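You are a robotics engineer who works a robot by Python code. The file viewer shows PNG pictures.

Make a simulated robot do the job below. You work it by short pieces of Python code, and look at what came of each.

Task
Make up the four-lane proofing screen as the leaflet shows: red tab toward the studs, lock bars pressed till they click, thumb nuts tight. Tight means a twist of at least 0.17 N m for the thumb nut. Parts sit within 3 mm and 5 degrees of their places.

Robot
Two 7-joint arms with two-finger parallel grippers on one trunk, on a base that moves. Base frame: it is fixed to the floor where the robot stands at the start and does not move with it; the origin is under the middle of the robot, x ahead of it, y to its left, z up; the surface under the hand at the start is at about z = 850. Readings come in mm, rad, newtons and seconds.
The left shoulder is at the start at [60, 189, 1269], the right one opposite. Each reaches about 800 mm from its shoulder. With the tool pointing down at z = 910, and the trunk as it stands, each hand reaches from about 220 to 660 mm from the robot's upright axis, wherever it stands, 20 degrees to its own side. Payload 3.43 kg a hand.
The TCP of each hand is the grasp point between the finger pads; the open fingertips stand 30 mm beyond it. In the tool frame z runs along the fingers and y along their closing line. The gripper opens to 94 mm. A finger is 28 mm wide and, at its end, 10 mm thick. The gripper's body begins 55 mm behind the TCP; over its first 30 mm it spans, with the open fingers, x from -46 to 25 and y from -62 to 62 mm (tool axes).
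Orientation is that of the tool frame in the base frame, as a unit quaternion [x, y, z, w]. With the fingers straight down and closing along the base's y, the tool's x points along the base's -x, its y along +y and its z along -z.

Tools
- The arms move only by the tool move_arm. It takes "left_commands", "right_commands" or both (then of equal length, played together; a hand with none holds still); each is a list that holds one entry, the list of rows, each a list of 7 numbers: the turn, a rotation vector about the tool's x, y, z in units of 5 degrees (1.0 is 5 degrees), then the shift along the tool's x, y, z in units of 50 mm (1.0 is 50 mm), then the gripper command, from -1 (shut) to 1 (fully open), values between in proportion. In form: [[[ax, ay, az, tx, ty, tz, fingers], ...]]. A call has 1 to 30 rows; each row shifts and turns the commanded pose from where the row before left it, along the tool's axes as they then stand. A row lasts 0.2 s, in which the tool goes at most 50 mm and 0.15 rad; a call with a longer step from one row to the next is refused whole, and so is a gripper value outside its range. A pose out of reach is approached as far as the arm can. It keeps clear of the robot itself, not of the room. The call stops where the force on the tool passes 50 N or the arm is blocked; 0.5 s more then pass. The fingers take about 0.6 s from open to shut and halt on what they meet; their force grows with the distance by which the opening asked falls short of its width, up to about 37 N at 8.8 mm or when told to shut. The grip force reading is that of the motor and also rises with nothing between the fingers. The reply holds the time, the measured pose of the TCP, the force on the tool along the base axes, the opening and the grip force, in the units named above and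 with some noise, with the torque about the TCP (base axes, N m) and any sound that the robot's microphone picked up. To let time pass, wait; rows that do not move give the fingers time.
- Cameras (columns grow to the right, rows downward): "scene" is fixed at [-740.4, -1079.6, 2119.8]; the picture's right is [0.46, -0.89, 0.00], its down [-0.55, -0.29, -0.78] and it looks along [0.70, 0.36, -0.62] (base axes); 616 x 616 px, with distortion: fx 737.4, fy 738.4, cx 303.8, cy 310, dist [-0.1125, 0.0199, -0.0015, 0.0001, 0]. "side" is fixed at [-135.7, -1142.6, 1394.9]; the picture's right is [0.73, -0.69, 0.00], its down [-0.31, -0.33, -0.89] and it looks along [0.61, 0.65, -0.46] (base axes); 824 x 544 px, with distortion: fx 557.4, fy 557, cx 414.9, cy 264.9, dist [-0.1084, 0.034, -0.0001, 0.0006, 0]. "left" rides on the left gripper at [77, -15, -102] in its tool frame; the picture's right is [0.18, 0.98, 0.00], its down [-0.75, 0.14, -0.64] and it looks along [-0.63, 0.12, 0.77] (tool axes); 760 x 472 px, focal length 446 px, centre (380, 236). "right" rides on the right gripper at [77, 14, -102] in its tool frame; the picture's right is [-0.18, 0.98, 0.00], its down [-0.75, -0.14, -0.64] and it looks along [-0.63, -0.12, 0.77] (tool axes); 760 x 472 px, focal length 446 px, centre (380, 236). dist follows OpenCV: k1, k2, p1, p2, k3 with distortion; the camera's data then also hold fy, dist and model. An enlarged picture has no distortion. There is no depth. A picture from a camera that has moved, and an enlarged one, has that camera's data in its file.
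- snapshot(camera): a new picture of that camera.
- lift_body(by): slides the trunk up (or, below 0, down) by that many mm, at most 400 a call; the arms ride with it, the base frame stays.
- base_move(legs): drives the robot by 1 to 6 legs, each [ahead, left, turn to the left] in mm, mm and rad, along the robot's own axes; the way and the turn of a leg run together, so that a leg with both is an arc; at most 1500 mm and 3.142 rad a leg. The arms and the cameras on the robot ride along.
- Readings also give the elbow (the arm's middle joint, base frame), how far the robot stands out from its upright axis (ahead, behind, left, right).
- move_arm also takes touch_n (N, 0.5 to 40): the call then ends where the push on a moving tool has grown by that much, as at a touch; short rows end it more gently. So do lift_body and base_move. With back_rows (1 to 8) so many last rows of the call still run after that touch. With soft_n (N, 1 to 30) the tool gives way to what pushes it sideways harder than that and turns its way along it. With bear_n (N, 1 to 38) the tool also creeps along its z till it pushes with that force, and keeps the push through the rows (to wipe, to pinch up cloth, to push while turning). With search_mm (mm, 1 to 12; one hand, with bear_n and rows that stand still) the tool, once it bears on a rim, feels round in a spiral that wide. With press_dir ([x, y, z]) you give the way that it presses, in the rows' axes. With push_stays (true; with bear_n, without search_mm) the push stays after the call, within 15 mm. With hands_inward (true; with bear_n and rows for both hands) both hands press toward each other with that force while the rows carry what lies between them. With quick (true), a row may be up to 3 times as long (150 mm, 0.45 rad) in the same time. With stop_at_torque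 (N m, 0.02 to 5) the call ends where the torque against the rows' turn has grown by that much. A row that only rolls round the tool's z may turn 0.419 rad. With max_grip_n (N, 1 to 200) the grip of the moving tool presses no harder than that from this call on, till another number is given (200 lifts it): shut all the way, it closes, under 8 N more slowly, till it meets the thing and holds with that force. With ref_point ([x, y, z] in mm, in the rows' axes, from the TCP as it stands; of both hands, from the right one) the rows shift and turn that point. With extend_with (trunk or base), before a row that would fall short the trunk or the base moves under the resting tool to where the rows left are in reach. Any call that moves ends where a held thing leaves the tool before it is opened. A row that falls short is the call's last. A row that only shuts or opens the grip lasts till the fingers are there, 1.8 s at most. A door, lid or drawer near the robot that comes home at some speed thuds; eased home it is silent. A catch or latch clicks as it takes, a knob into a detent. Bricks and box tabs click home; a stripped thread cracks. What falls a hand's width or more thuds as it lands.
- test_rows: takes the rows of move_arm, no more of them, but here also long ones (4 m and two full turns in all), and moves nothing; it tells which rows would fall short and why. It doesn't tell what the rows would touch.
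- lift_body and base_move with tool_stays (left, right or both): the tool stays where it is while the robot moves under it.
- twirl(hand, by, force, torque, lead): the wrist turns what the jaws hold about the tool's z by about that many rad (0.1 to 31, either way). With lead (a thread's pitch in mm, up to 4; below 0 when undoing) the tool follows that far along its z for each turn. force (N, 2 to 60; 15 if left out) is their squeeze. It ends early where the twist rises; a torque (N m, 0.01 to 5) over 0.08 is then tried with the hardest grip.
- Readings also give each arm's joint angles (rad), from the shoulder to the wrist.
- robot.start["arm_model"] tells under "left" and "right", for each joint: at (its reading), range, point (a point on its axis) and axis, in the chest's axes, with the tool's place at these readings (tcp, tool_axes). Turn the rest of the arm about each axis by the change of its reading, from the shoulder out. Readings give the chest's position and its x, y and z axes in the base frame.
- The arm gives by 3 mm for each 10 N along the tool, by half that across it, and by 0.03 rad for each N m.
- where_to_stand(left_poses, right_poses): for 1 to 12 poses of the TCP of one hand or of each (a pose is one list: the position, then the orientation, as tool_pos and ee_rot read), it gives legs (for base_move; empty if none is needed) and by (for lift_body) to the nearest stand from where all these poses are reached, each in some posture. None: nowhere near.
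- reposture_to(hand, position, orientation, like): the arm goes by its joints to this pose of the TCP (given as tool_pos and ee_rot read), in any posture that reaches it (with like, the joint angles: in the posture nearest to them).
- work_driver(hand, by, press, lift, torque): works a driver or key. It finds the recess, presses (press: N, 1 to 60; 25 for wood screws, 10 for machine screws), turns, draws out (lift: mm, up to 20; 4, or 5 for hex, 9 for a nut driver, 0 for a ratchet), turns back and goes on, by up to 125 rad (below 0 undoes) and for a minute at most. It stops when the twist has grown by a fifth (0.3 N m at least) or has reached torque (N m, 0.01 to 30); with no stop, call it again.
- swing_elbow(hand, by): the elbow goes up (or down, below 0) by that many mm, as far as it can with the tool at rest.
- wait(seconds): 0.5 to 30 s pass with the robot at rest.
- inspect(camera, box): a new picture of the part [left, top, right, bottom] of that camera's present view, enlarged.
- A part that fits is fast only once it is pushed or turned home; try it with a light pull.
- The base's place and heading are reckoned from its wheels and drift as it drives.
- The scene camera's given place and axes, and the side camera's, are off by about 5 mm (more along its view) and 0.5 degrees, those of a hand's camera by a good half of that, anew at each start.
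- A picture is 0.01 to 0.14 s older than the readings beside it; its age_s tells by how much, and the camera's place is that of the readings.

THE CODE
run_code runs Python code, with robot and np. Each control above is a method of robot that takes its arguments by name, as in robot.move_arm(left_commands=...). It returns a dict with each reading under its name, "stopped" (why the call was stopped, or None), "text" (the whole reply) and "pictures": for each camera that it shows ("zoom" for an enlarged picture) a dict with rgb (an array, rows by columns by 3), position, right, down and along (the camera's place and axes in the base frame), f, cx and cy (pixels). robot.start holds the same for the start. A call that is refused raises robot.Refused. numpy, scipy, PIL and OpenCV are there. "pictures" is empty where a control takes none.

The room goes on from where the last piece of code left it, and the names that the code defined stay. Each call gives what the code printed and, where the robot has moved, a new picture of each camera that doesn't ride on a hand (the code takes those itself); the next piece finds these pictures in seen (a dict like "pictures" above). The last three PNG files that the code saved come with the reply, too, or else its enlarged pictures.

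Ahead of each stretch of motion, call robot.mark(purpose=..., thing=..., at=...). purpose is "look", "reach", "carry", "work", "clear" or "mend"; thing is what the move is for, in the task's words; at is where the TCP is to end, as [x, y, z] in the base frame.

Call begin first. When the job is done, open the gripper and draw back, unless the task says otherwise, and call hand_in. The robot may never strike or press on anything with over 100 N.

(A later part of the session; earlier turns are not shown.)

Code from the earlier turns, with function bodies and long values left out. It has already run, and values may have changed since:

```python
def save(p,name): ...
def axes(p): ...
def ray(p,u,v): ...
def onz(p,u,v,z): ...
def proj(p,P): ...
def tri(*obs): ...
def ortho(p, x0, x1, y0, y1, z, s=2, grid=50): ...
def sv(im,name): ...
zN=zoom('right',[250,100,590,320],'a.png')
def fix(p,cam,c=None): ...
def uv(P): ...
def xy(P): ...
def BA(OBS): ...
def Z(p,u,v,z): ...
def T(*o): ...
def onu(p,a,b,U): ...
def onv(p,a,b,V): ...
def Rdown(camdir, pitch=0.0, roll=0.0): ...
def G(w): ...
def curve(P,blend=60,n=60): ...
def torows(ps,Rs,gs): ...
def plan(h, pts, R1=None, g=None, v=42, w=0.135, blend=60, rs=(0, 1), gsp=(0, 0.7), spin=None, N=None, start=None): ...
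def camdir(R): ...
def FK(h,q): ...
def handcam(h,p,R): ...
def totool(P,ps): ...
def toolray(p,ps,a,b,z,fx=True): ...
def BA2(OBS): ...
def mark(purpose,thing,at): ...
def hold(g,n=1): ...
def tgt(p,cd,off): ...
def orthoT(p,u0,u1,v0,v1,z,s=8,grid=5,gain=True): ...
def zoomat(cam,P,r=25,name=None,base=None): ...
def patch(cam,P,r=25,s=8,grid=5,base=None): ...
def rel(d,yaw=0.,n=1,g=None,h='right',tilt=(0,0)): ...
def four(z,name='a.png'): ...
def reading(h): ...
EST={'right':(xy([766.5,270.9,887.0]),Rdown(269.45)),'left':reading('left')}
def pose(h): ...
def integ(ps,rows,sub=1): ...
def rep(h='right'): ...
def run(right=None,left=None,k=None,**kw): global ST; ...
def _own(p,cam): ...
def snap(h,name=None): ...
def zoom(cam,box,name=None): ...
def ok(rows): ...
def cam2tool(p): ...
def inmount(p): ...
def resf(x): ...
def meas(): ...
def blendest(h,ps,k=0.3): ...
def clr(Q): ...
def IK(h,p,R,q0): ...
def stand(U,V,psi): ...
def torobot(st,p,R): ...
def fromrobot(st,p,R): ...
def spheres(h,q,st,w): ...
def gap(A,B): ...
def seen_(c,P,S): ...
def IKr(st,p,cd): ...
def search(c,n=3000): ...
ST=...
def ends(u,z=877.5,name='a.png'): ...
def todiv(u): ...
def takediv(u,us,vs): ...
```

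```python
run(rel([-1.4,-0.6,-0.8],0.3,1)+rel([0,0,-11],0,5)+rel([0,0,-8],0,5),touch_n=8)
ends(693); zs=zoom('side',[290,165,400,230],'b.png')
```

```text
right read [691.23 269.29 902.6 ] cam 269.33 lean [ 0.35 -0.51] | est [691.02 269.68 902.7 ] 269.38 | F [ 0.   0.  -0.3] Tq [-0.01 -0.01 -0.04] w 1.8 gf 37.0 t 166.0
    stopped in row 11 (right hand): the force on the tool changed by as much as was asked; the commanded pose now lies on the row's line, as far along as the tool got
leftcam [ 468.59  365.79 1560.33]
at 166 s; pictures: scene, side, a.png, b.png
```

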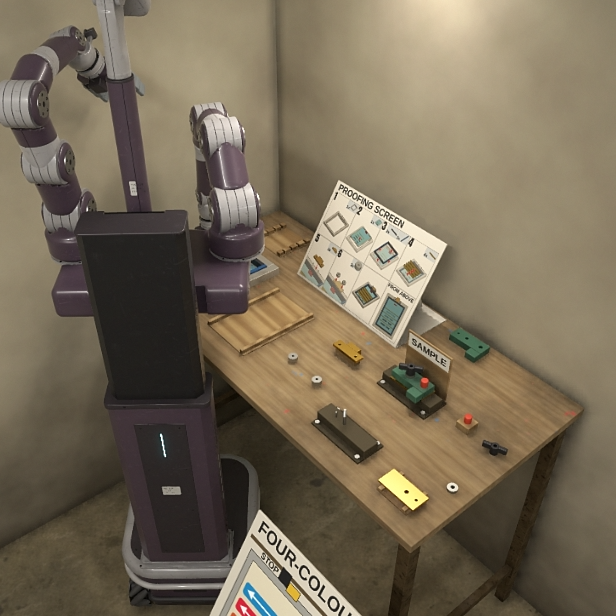

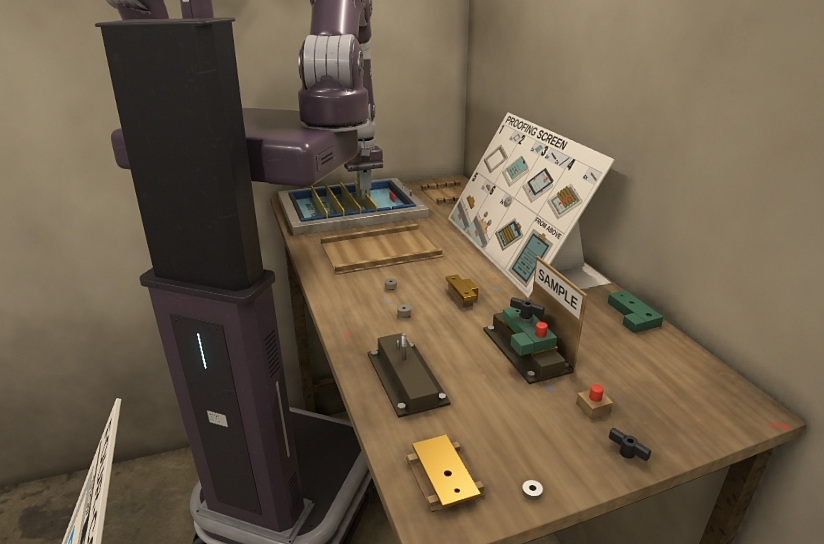

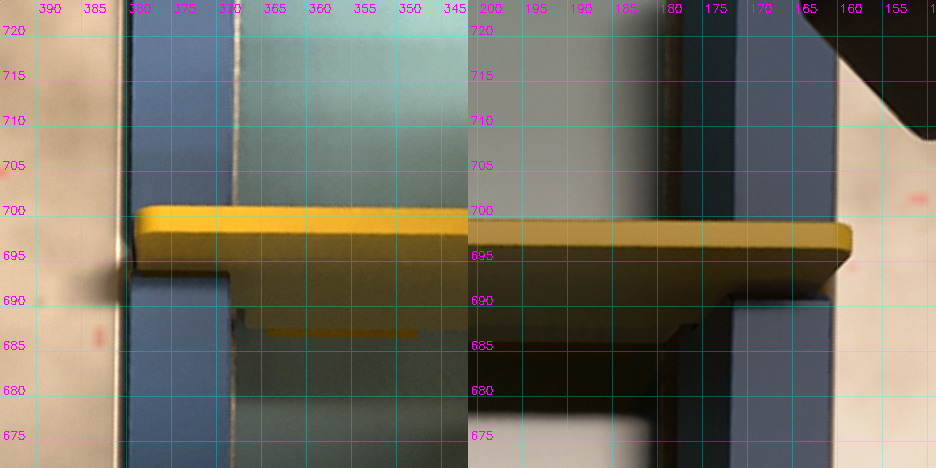

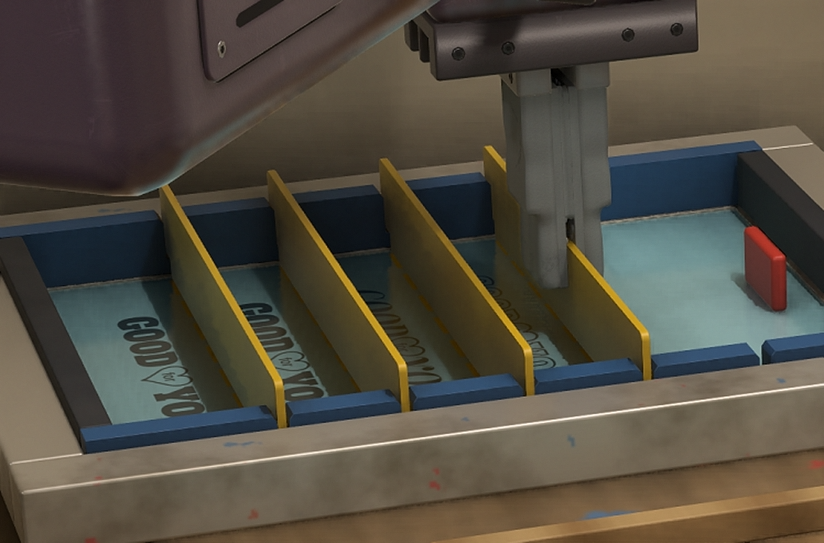

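```python
p=uv(EST['right'][0]); mark('clear','yellow divider',p); run(hold(G(15)))
rows=plan('right',[[p[0],p[1],950],[775,-60,955],[734,-268,948],[734,-268,932]],Rdown(269.6),G(60),blend=[22,150,14],gsp=(.15,.7),v=45)
if ok(rows):
    mark('reach','brass bracket',[734,-268,902]); run(rows)
    zr=zoom('right',[200,0,560,340],'b.png'); sv(orthoT(zr,700,770,-325,-210,877.5,s=8,grid=5),'a.png')
    z3=zoom('left',[200,20,500,310]); sv(orthoT(z3,460,840,120,420,888,s=3,grid=20),'c.png')
```

```text
right read [690.2 270.7 903.1] cam 269.17 lean [ 0.1  -0.06] | est [691.02 269.68 902.7 ] 269.38 | F [0.26 0.66 0.1 ] Tq [-0.01 -0.   -0.02] w 14.6 gf 0.0 t 166.6
15 rows: every row is in reach
right read [ 730.08 -269.35  932.6 ] cam 269.59 lean [-0.1   0.06] | est [ 732.52 -268.62  932.58] 269.62 | F [0.4 0.6 0.7] Tq [-0.    0.03  0.  ] w 59.2 gf 0.1 t 170.7
at 171 s; pictures: scene, side, b.png, a.png, c.png
```

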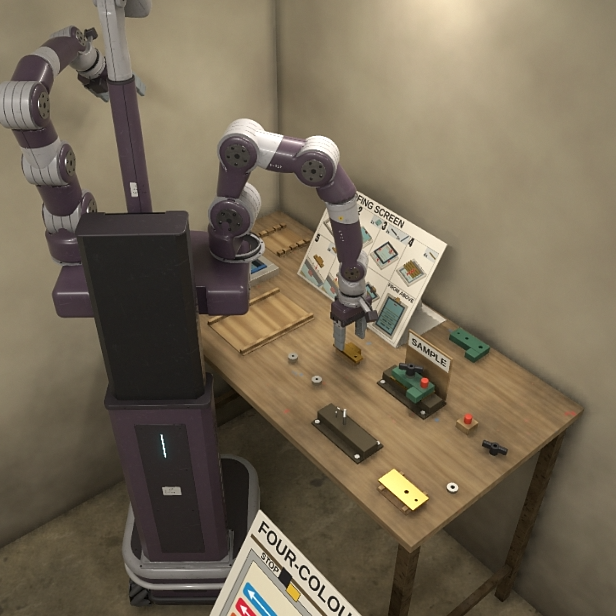

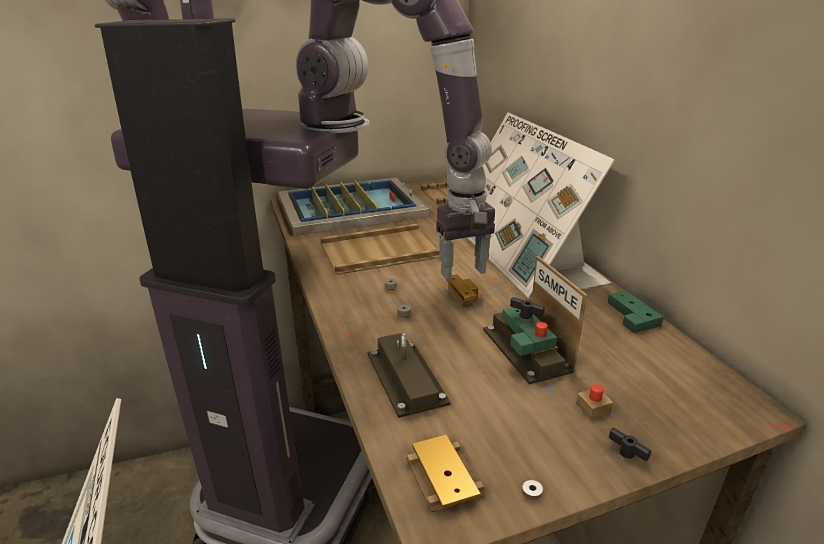

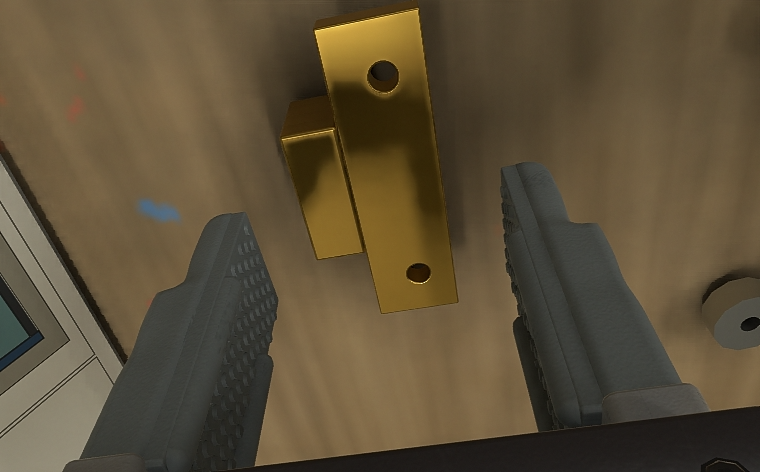

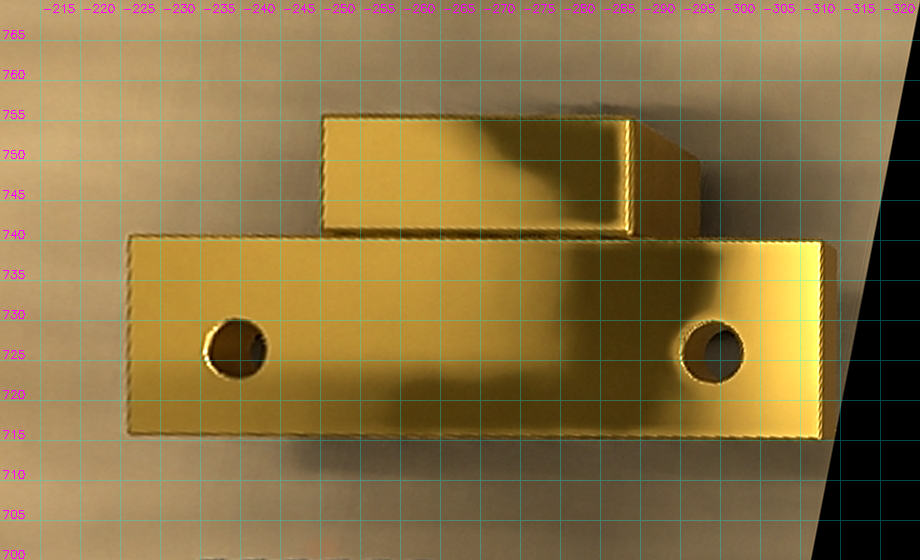

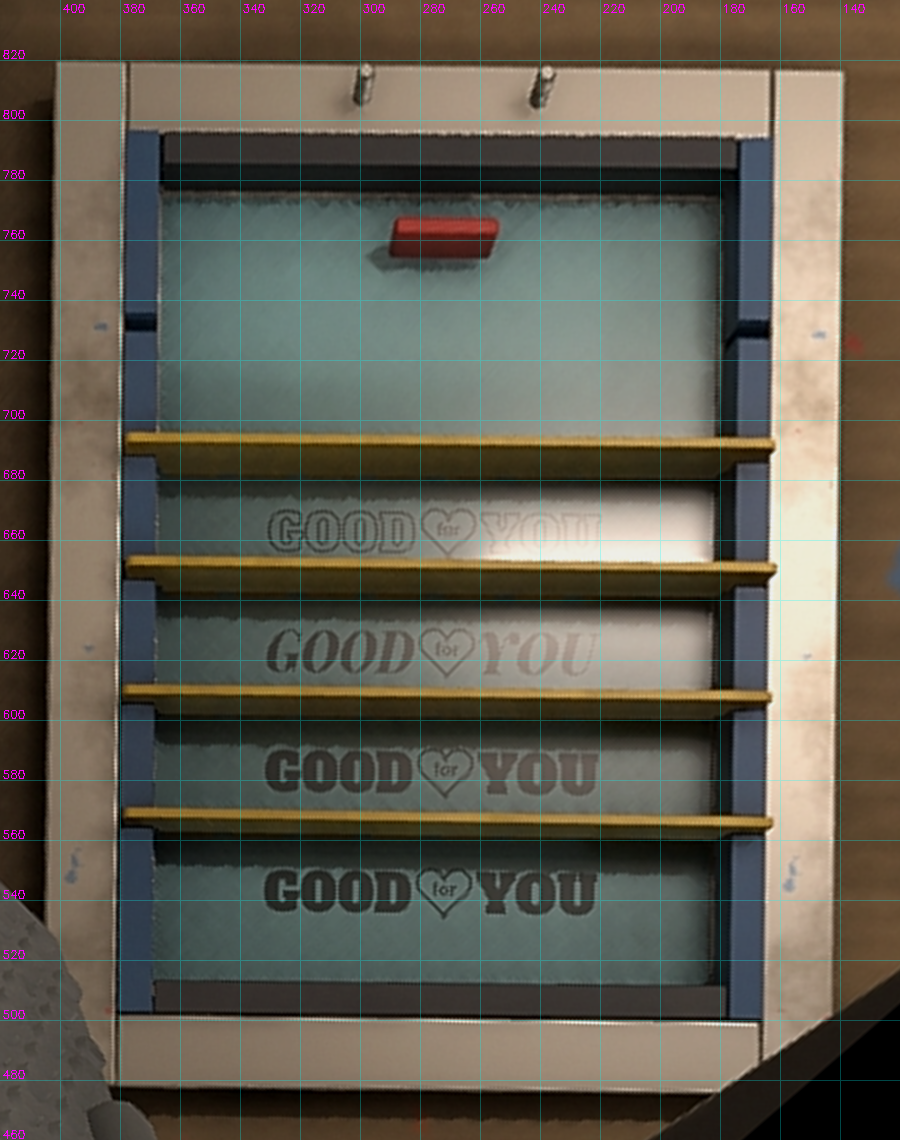

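```python
run(plan('right',[[735.6,-268.6,900.5]],Rdown(269.6),G(52),v=20))
zs=zoom('side',[430,255,500,320],'b.png'); zt=zoom('scene',[320,320,380,380],'c.png')
run(hold(-1))
zr=zoom('right',[260,0,500,340]); sv(orthoT(zr,700,770,-325,-210,uv(EST['right'][0])[2]-24.5,s=8,grid=5),'a.png')
```

```text
right read [ 735.8  -269.52  899.9 ] cam 269.59 lean [0.16 0.03] | est [ 735.53 -268.76  900.48] 269.59 | F [-0.   -0.76 -0.5 ] Tq [0.   0.02 0.02] w 51.0 gf 0.2 t 172.1
right read [ 735.82 -269.3   899.9 ] cam 269.59 lean [0.29 0.22] | est [ 735.53 -268.76  900.48] 269.59 | F [2.4  0.48 2.6 ] Tq [ 0.23 -0.06 -0.07] w 40.6 gf 37.3 t 172.9
at 173 s; pictures: scene, side, b.png, c.png, a.png
```

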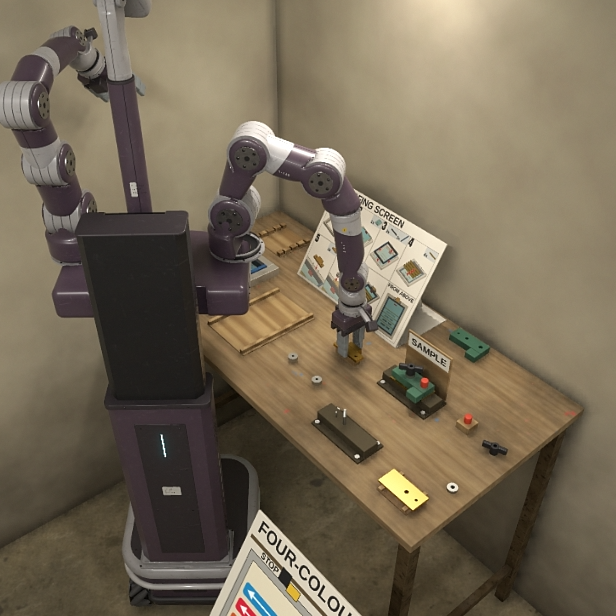

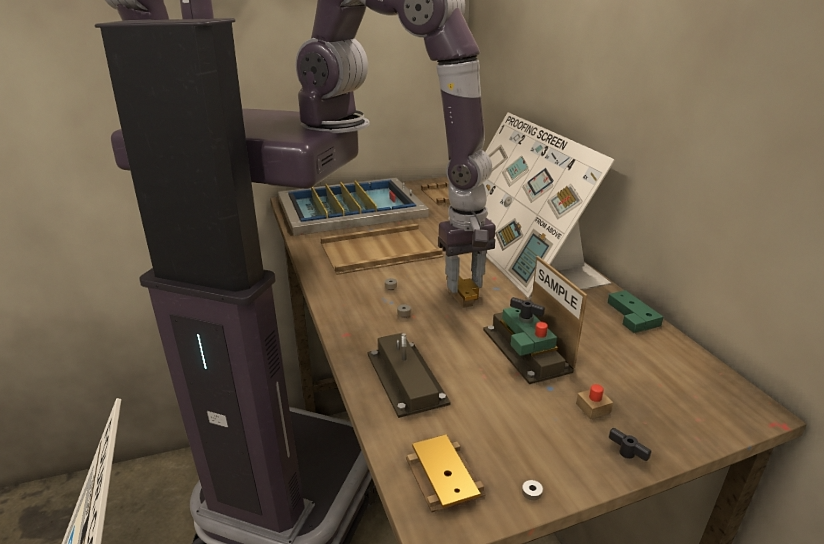

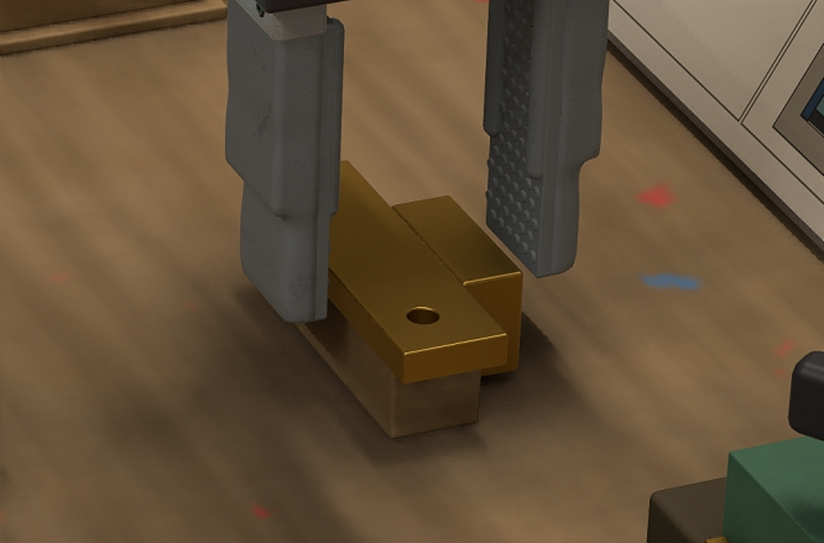

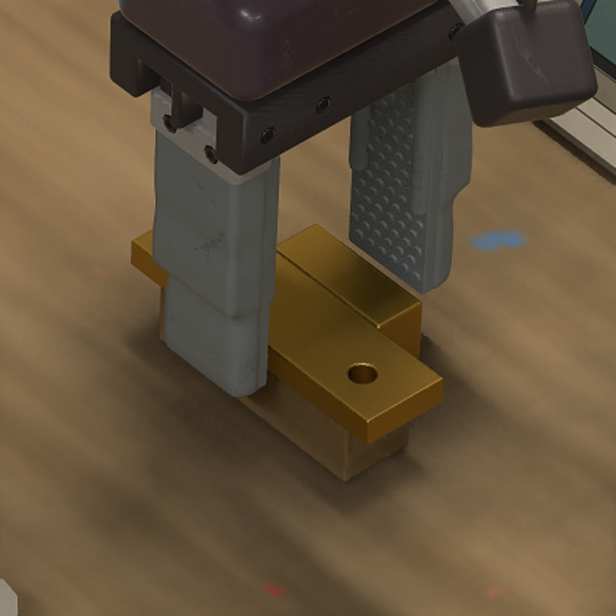

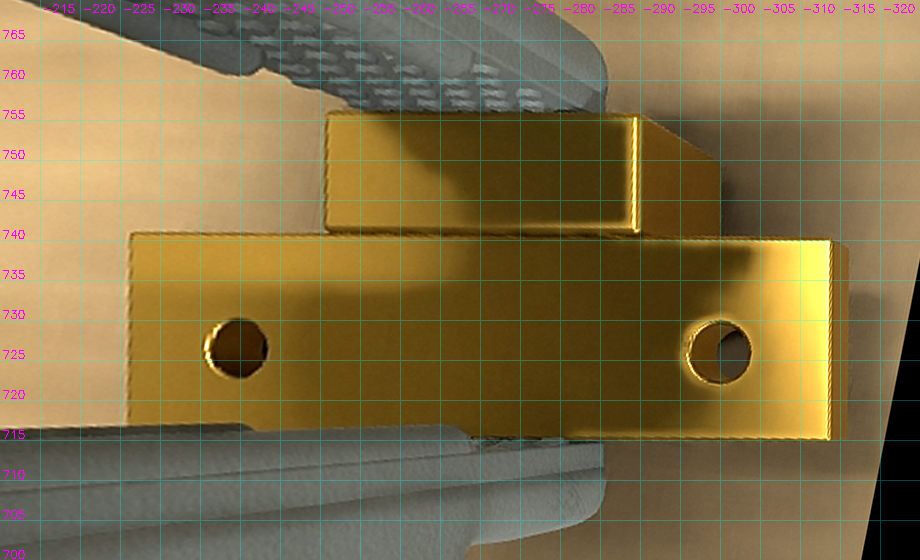

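```python
p=uv(EST['right'][0])
rows=plan('right',[[p[0],p[1],958],[785,-60,962],[819.5,262,960],[819.8,269.3,932]],Rdown(269.4),blend=[28,150,20],v=42)
if ok(rows):
    mark('carry','brass bracket',[819.8,269.3,907]); run(rows)
    zr=zoom('right',[260,0,500,340],'b.png'); z=uv(EST['right'][0])[2]
    sv(np.vstack([orthoT(zr,785,845,210,330,z-24,s=8,grid=5),orthoT(zr,785,845,210,330,874.5,s=8,grid=5)]),'a.png')
    zs=zoom('side',[378,165,438,205],'c.png')
```

```text
17 rows: every row is in reach
right read [819.78 269.98 933.6 ] cam 269.59 lean [0.16 0.03] | est [819.76 269.63 932.96] 269.50 | F [-0.42 -0.29 -1.5 ] Tq [ 0.03 -0.01 -0.01] w 40.6 gf 37.2 t 176.8
at 177 s; pictures: scene, side, b.png, a.png, c.png
```

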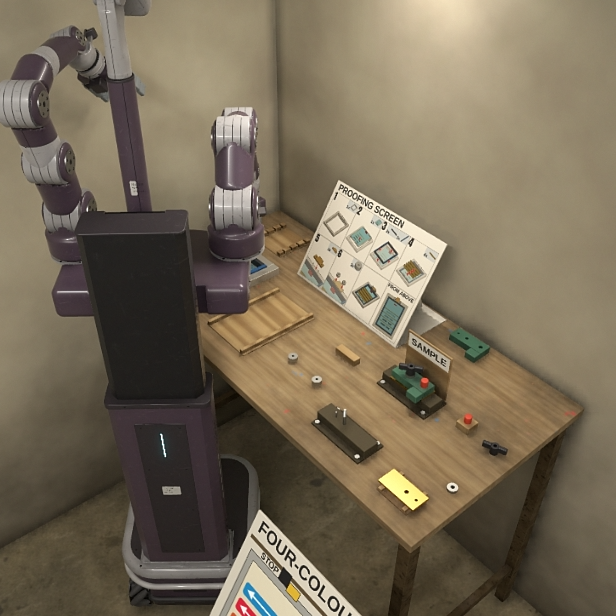

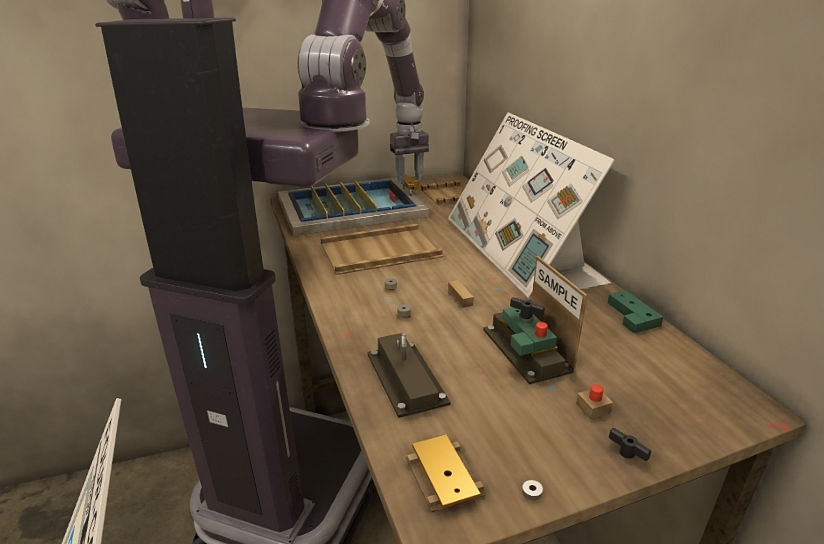

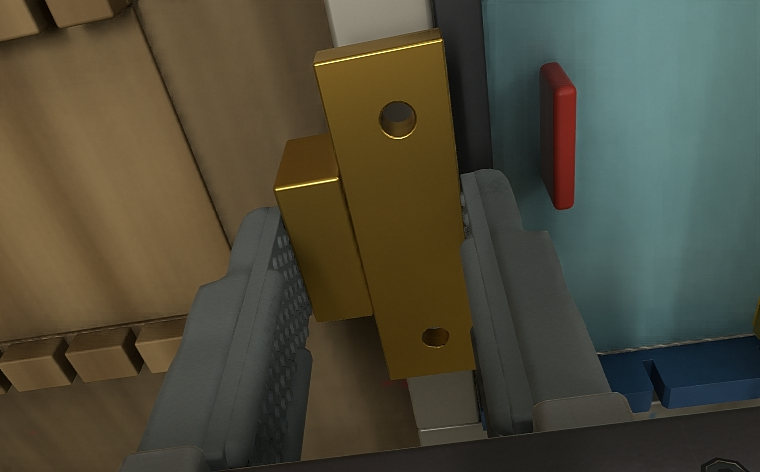

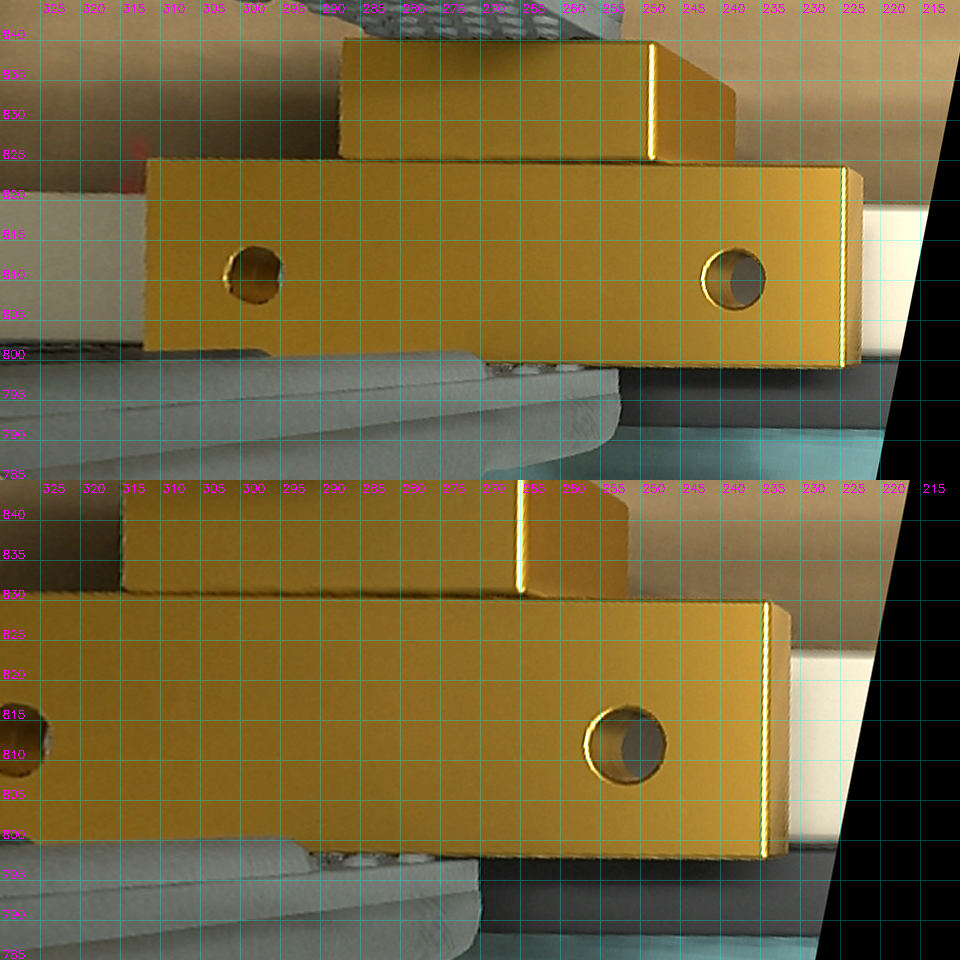

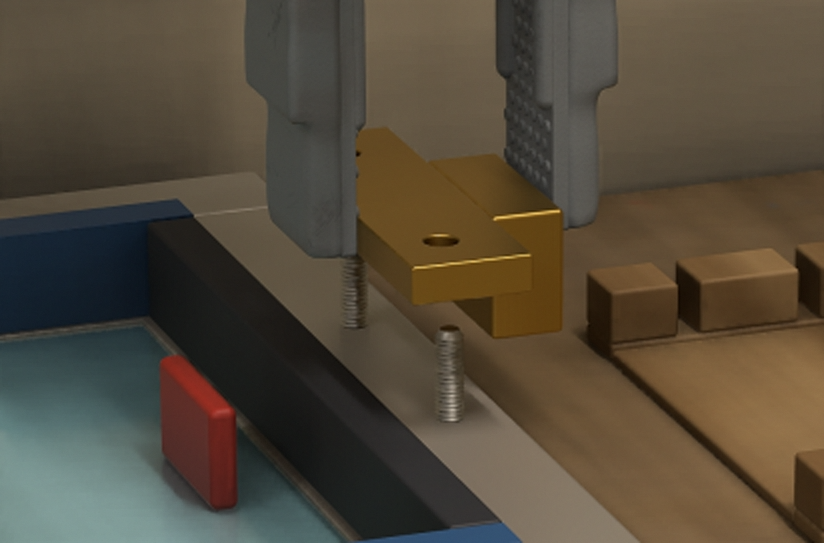

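```python
b=snap('left'); zl=zoomat('left',[812,270,890],55,'b.png',base=b); sv(orthoT(zl,790,850,210,330,893,s=8,grid=5),'a.png'); print(uv(fix(b,'left')['position']))
zr=zoom('right',[300,0,600,330]); sv(orthoT(zr,720,830,230,390,877,s=7,grid=5),'c.png')
```

```text
[ 467.58  366.35 1561.13]
at 177 s; pictures: b.png, a.png, c.png
```

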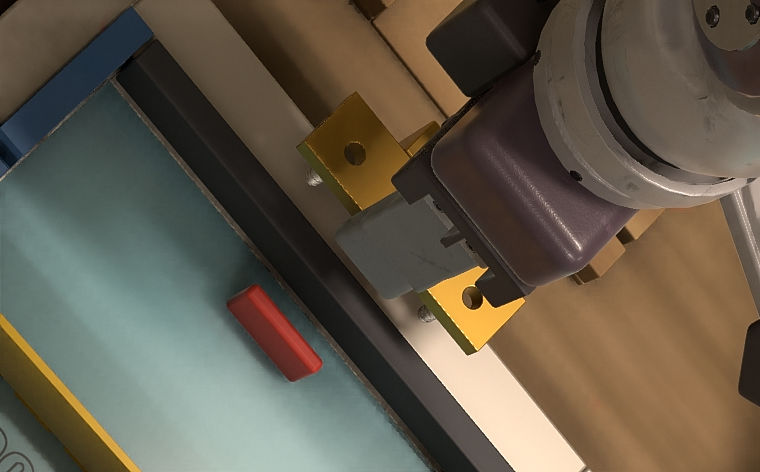

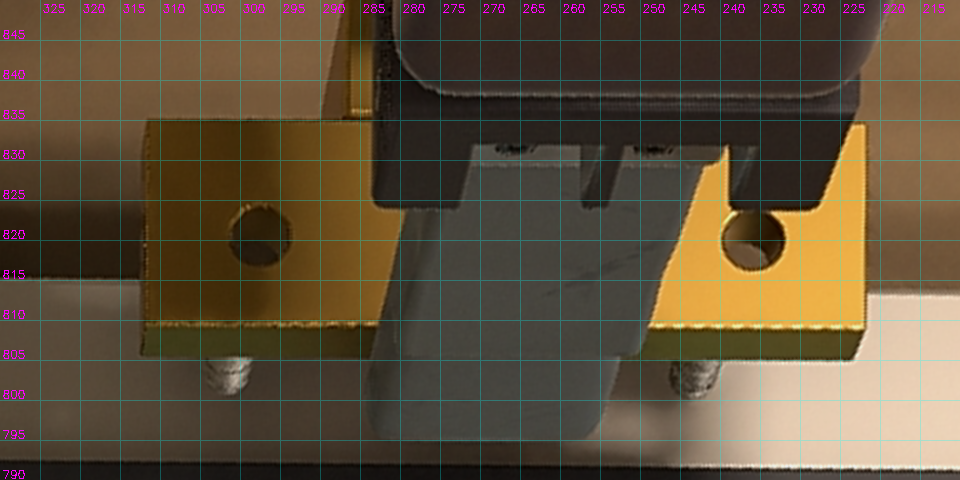

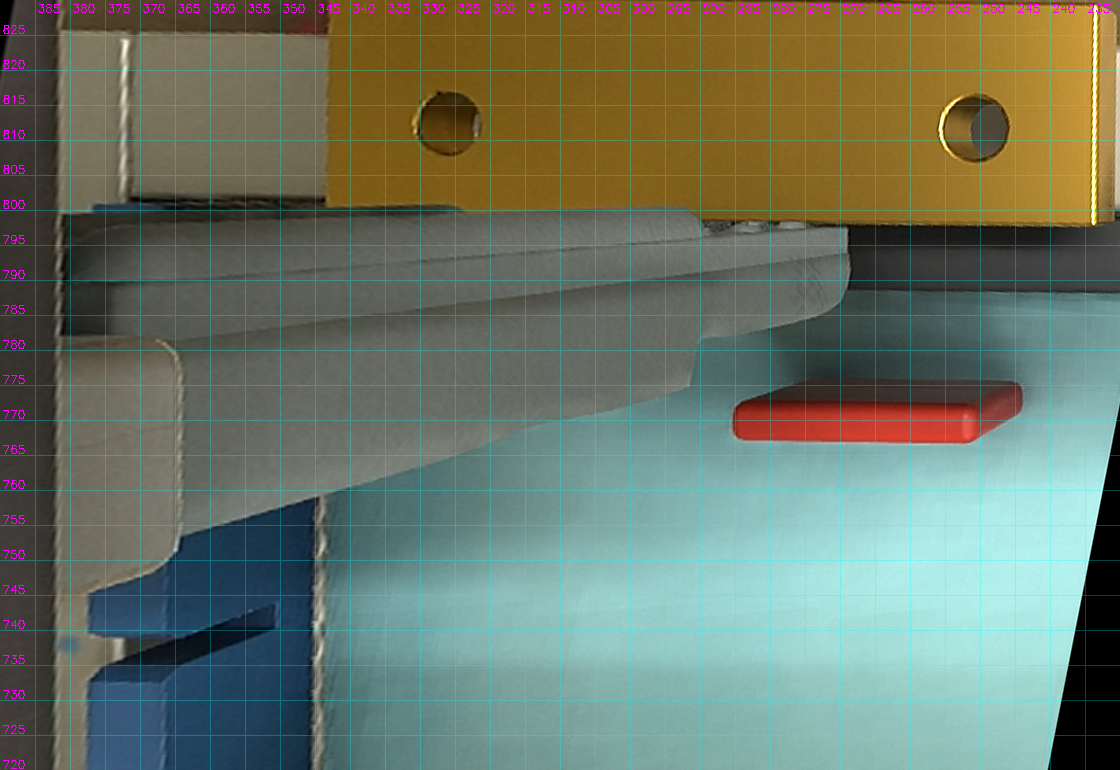

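```python
run(rel([1.6,0.3,-4],0,1)+rel([0,0,-18],0,7)+rel([0,0,-5],0,4),touch_n=4)
zr=zoom('right',[260,0,500,340],'b.png'); z=uv(EST['right'][0])[2]
sv(orthoT(zr,785,845,210,330,z-24,s=8,grid=5),'a.png')
zs=zoom('side',[378,170,438,210],'c.png')
```

```text
right read [821.91 271.1  907.9 ] cam 269.59 lean [0.16 0.03] | est [821.48 270.2  907.99] 269.51 | F [-0.42 -0.29 -3.2 ] Tq [-0.    0.03 -0.04] w 40.6 gf 37.0 t 179.8
    stopped in row 12 (right hand): the force on the tool changed by as much as was asked; the commanded pose now lies on the row's line, as far along as the tool got
at 180 s; pictures: scene, side, b.png, a.png, c.png
```

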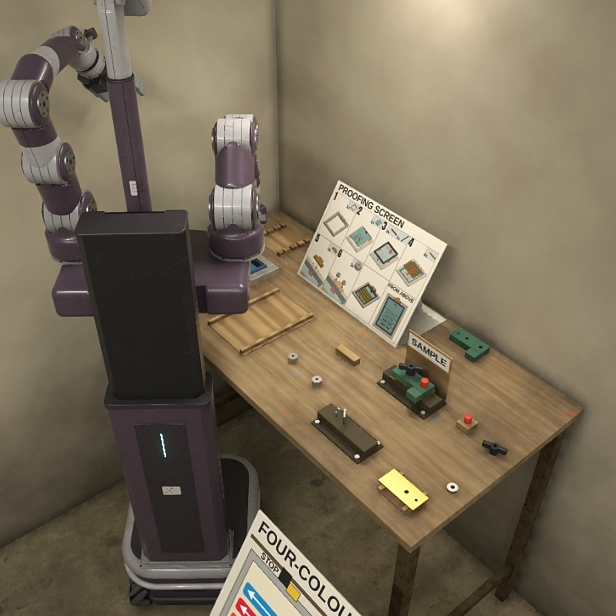

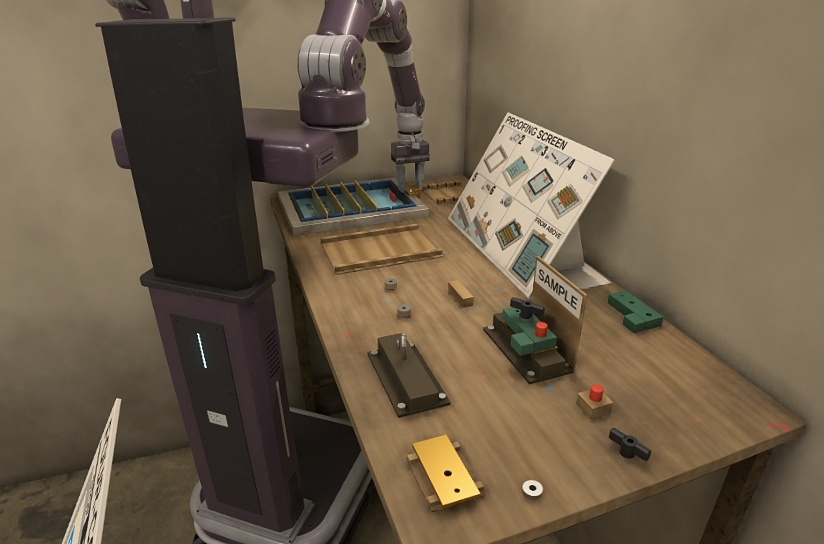

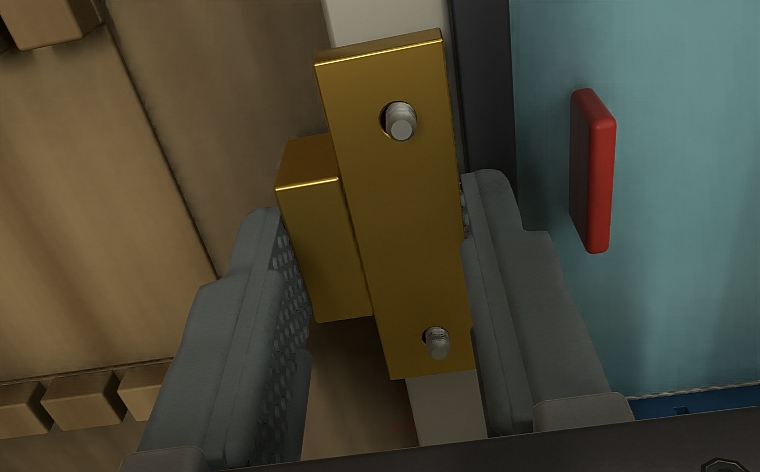

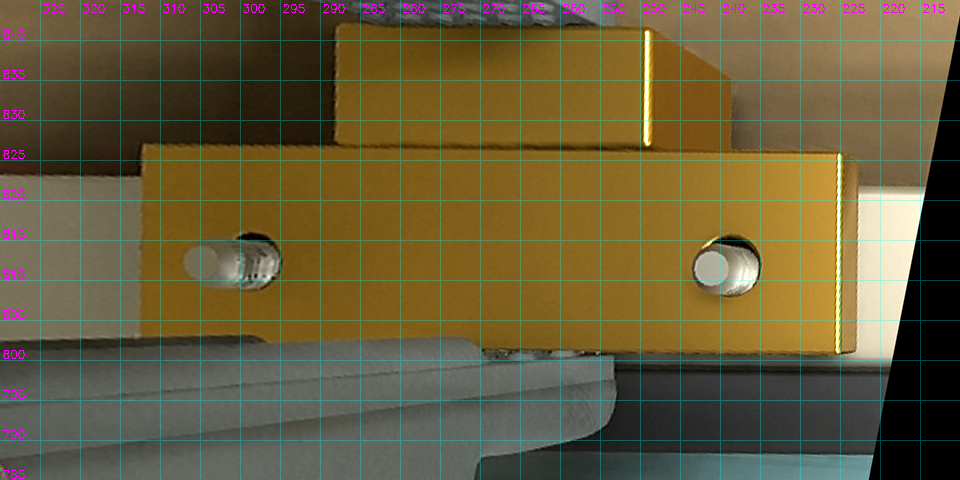

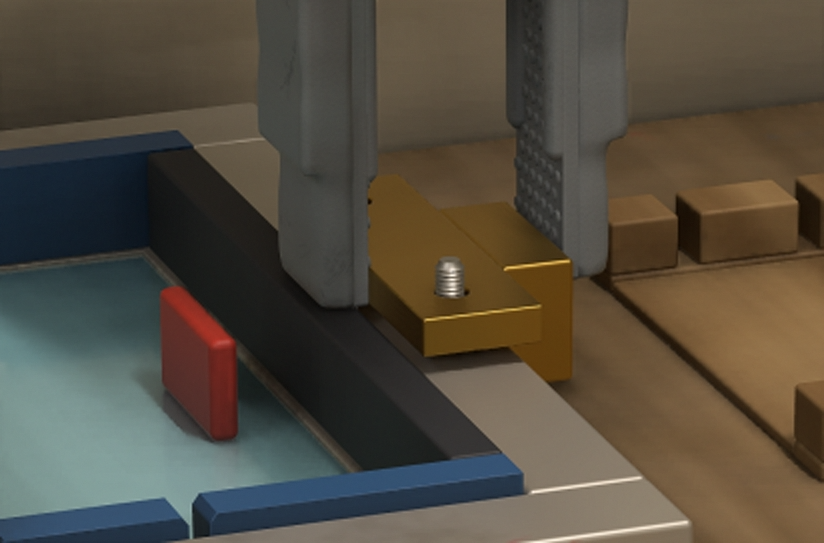

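```python
p=uv(EST['right'][0]); mark('clear','brass bracket',p)
run(rel([-0.3,0,0],0,1,g=G(48))+hold(G(48)))
zs=zoom('side',[378,170,438,210],'c.png'); zr=zoom('right',[260,0,500,340])
sv(np.vstack([orthoT(zr,785,845,210,330,880.3,s=8,grid=5),orthoT(zr,785,845,210,330,891.5,s=8,grid=5)]),'b.png')
sv(np.hstack([orthoT(zN,592,632,-204,-164,864.6,s=12,grid=5),orthoT(zN,583,623,-308,-268,864.6,s=12,grid=5)]),'a.png')
for n in ([614.5,-186.5],[606,-291]):
    for cd in (210,240,265):
        rows=plan('right',[[p[0],p[1],950],[770,-120,950],[n[0]+25,n[1]-25,935],[n[0],n[1],915],[n[0],n[1],885]],Rdown(cd),G(42),blend=[20,150,30,10],v=45)
        print(n,cd,end=' '); ok(rows)
```

```text
right read [822.38 270.75 908.4 ] cam 269.59 lean [0.16 0.03] | est [821.18 270.2  907.99] 269.51 | F [-0.32 -0.03 -0.3 ] Tq [-0.02 -0.01 -0.02] w 48.7 gf 0.0 t 181.3
[614.5, -186.5] 210 16 rows: every row is in reach
[614.5, -186.5] 240 16 rows: every row is in reach
[614.5, -186.5] 265 16 rows: every row is in reach
[606, -291] 210 18 rows: every row is in reach
[606, -291] 240 18 rows: every row is in reach
[606, -291] 265 18 rows: every row is in reach
at 181 s; pictures: scene, side, c.png, b.png, a.png
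```

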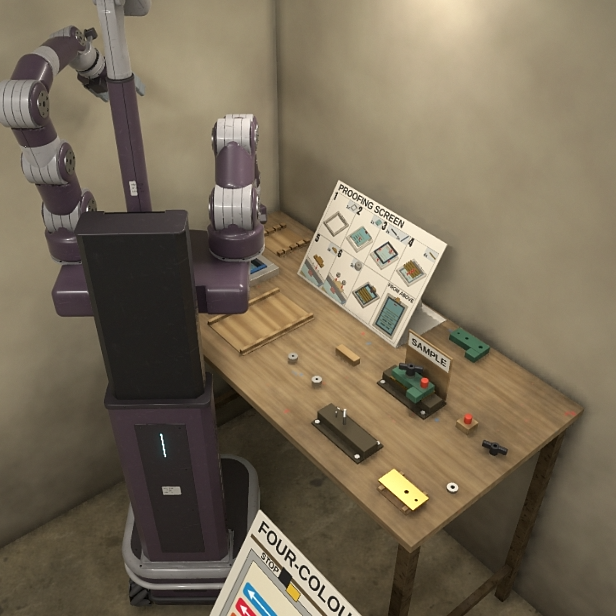

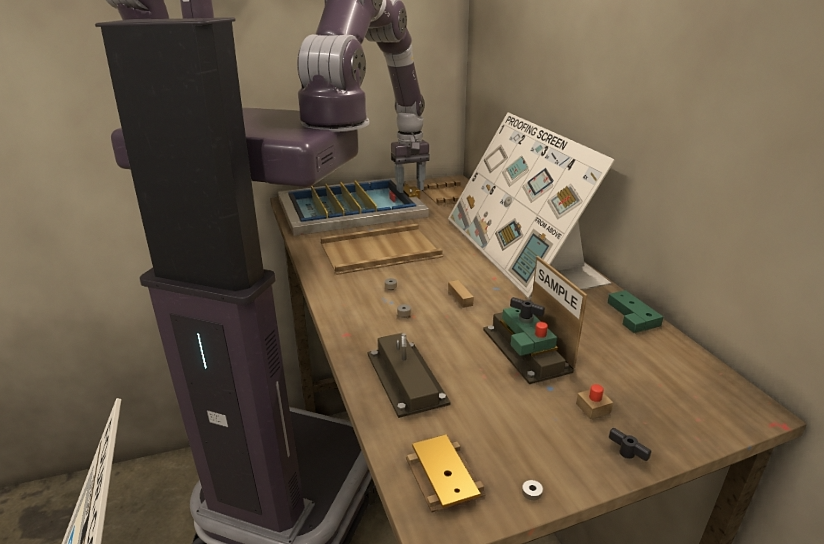

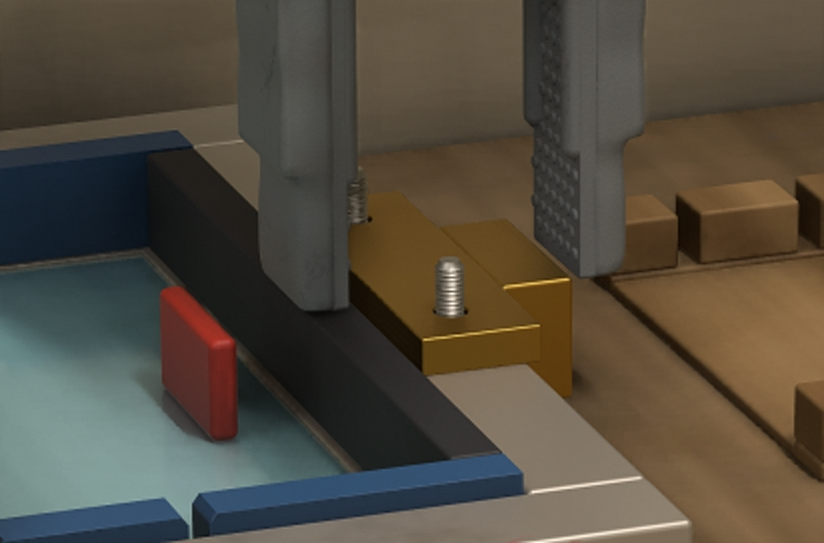

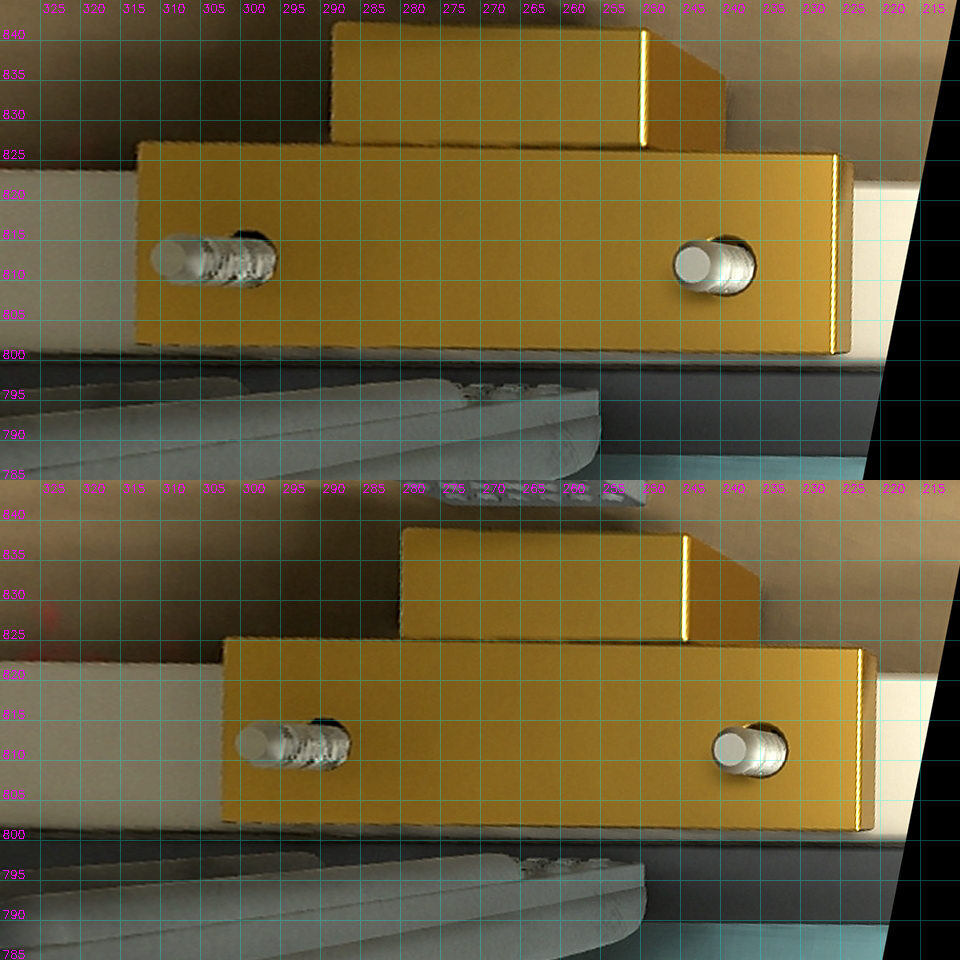

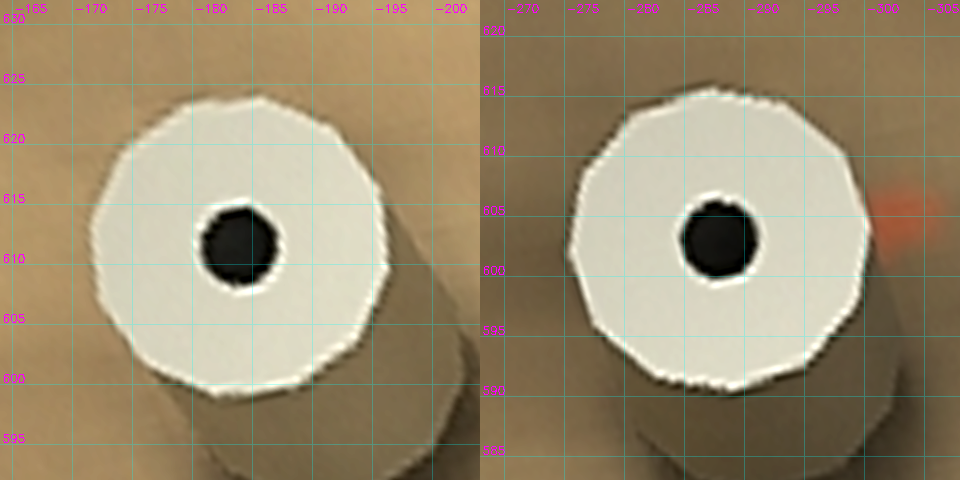

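```python
def tonut(n,cd):
    p=uv(EST['right'][0])
    rows=plan('right',[[p[0],p[1],950],[770,-120,950],[n[0]+18,n[1]-18,930],[n[0],n[1],910]],Rdown(cd),G(42),blend=[20,150,20],gsp=(.15,.7),rs=(.08,.9),v=45)
    if ok(rows):
        mark('reach','thumb nut',[n[0],n[1],885]); run(rows)
        zr=zoom('right',[280,30,480,250],'b.png'); sv(orthoT(zr,n[0]-25,n[0]+25,n[1]-25,n[1]+25,865,s=14,grid=5),'a.png')
        return zr
zr=tonut([614.5,-186.5],246); print(ST['right_joint angles'])
```

```text
16 rows: every row is in reach
right read [ 612.98 -185.43  910.  ] cam 246.07 lean [-0.08  0.24] | est [ 613.73 -185.76  910.41] 246.02 | F [-0.26 -0.66  0.6 ] Tq [-0.02  0.02 -0.03] w 42.5 gf 0.0 t 185.5
[1.995, -0.075, 1.646, 1.723, -0.002, -0.148, -2.244]
at 186 s; pictures: scene, side, b.png, a.png
```

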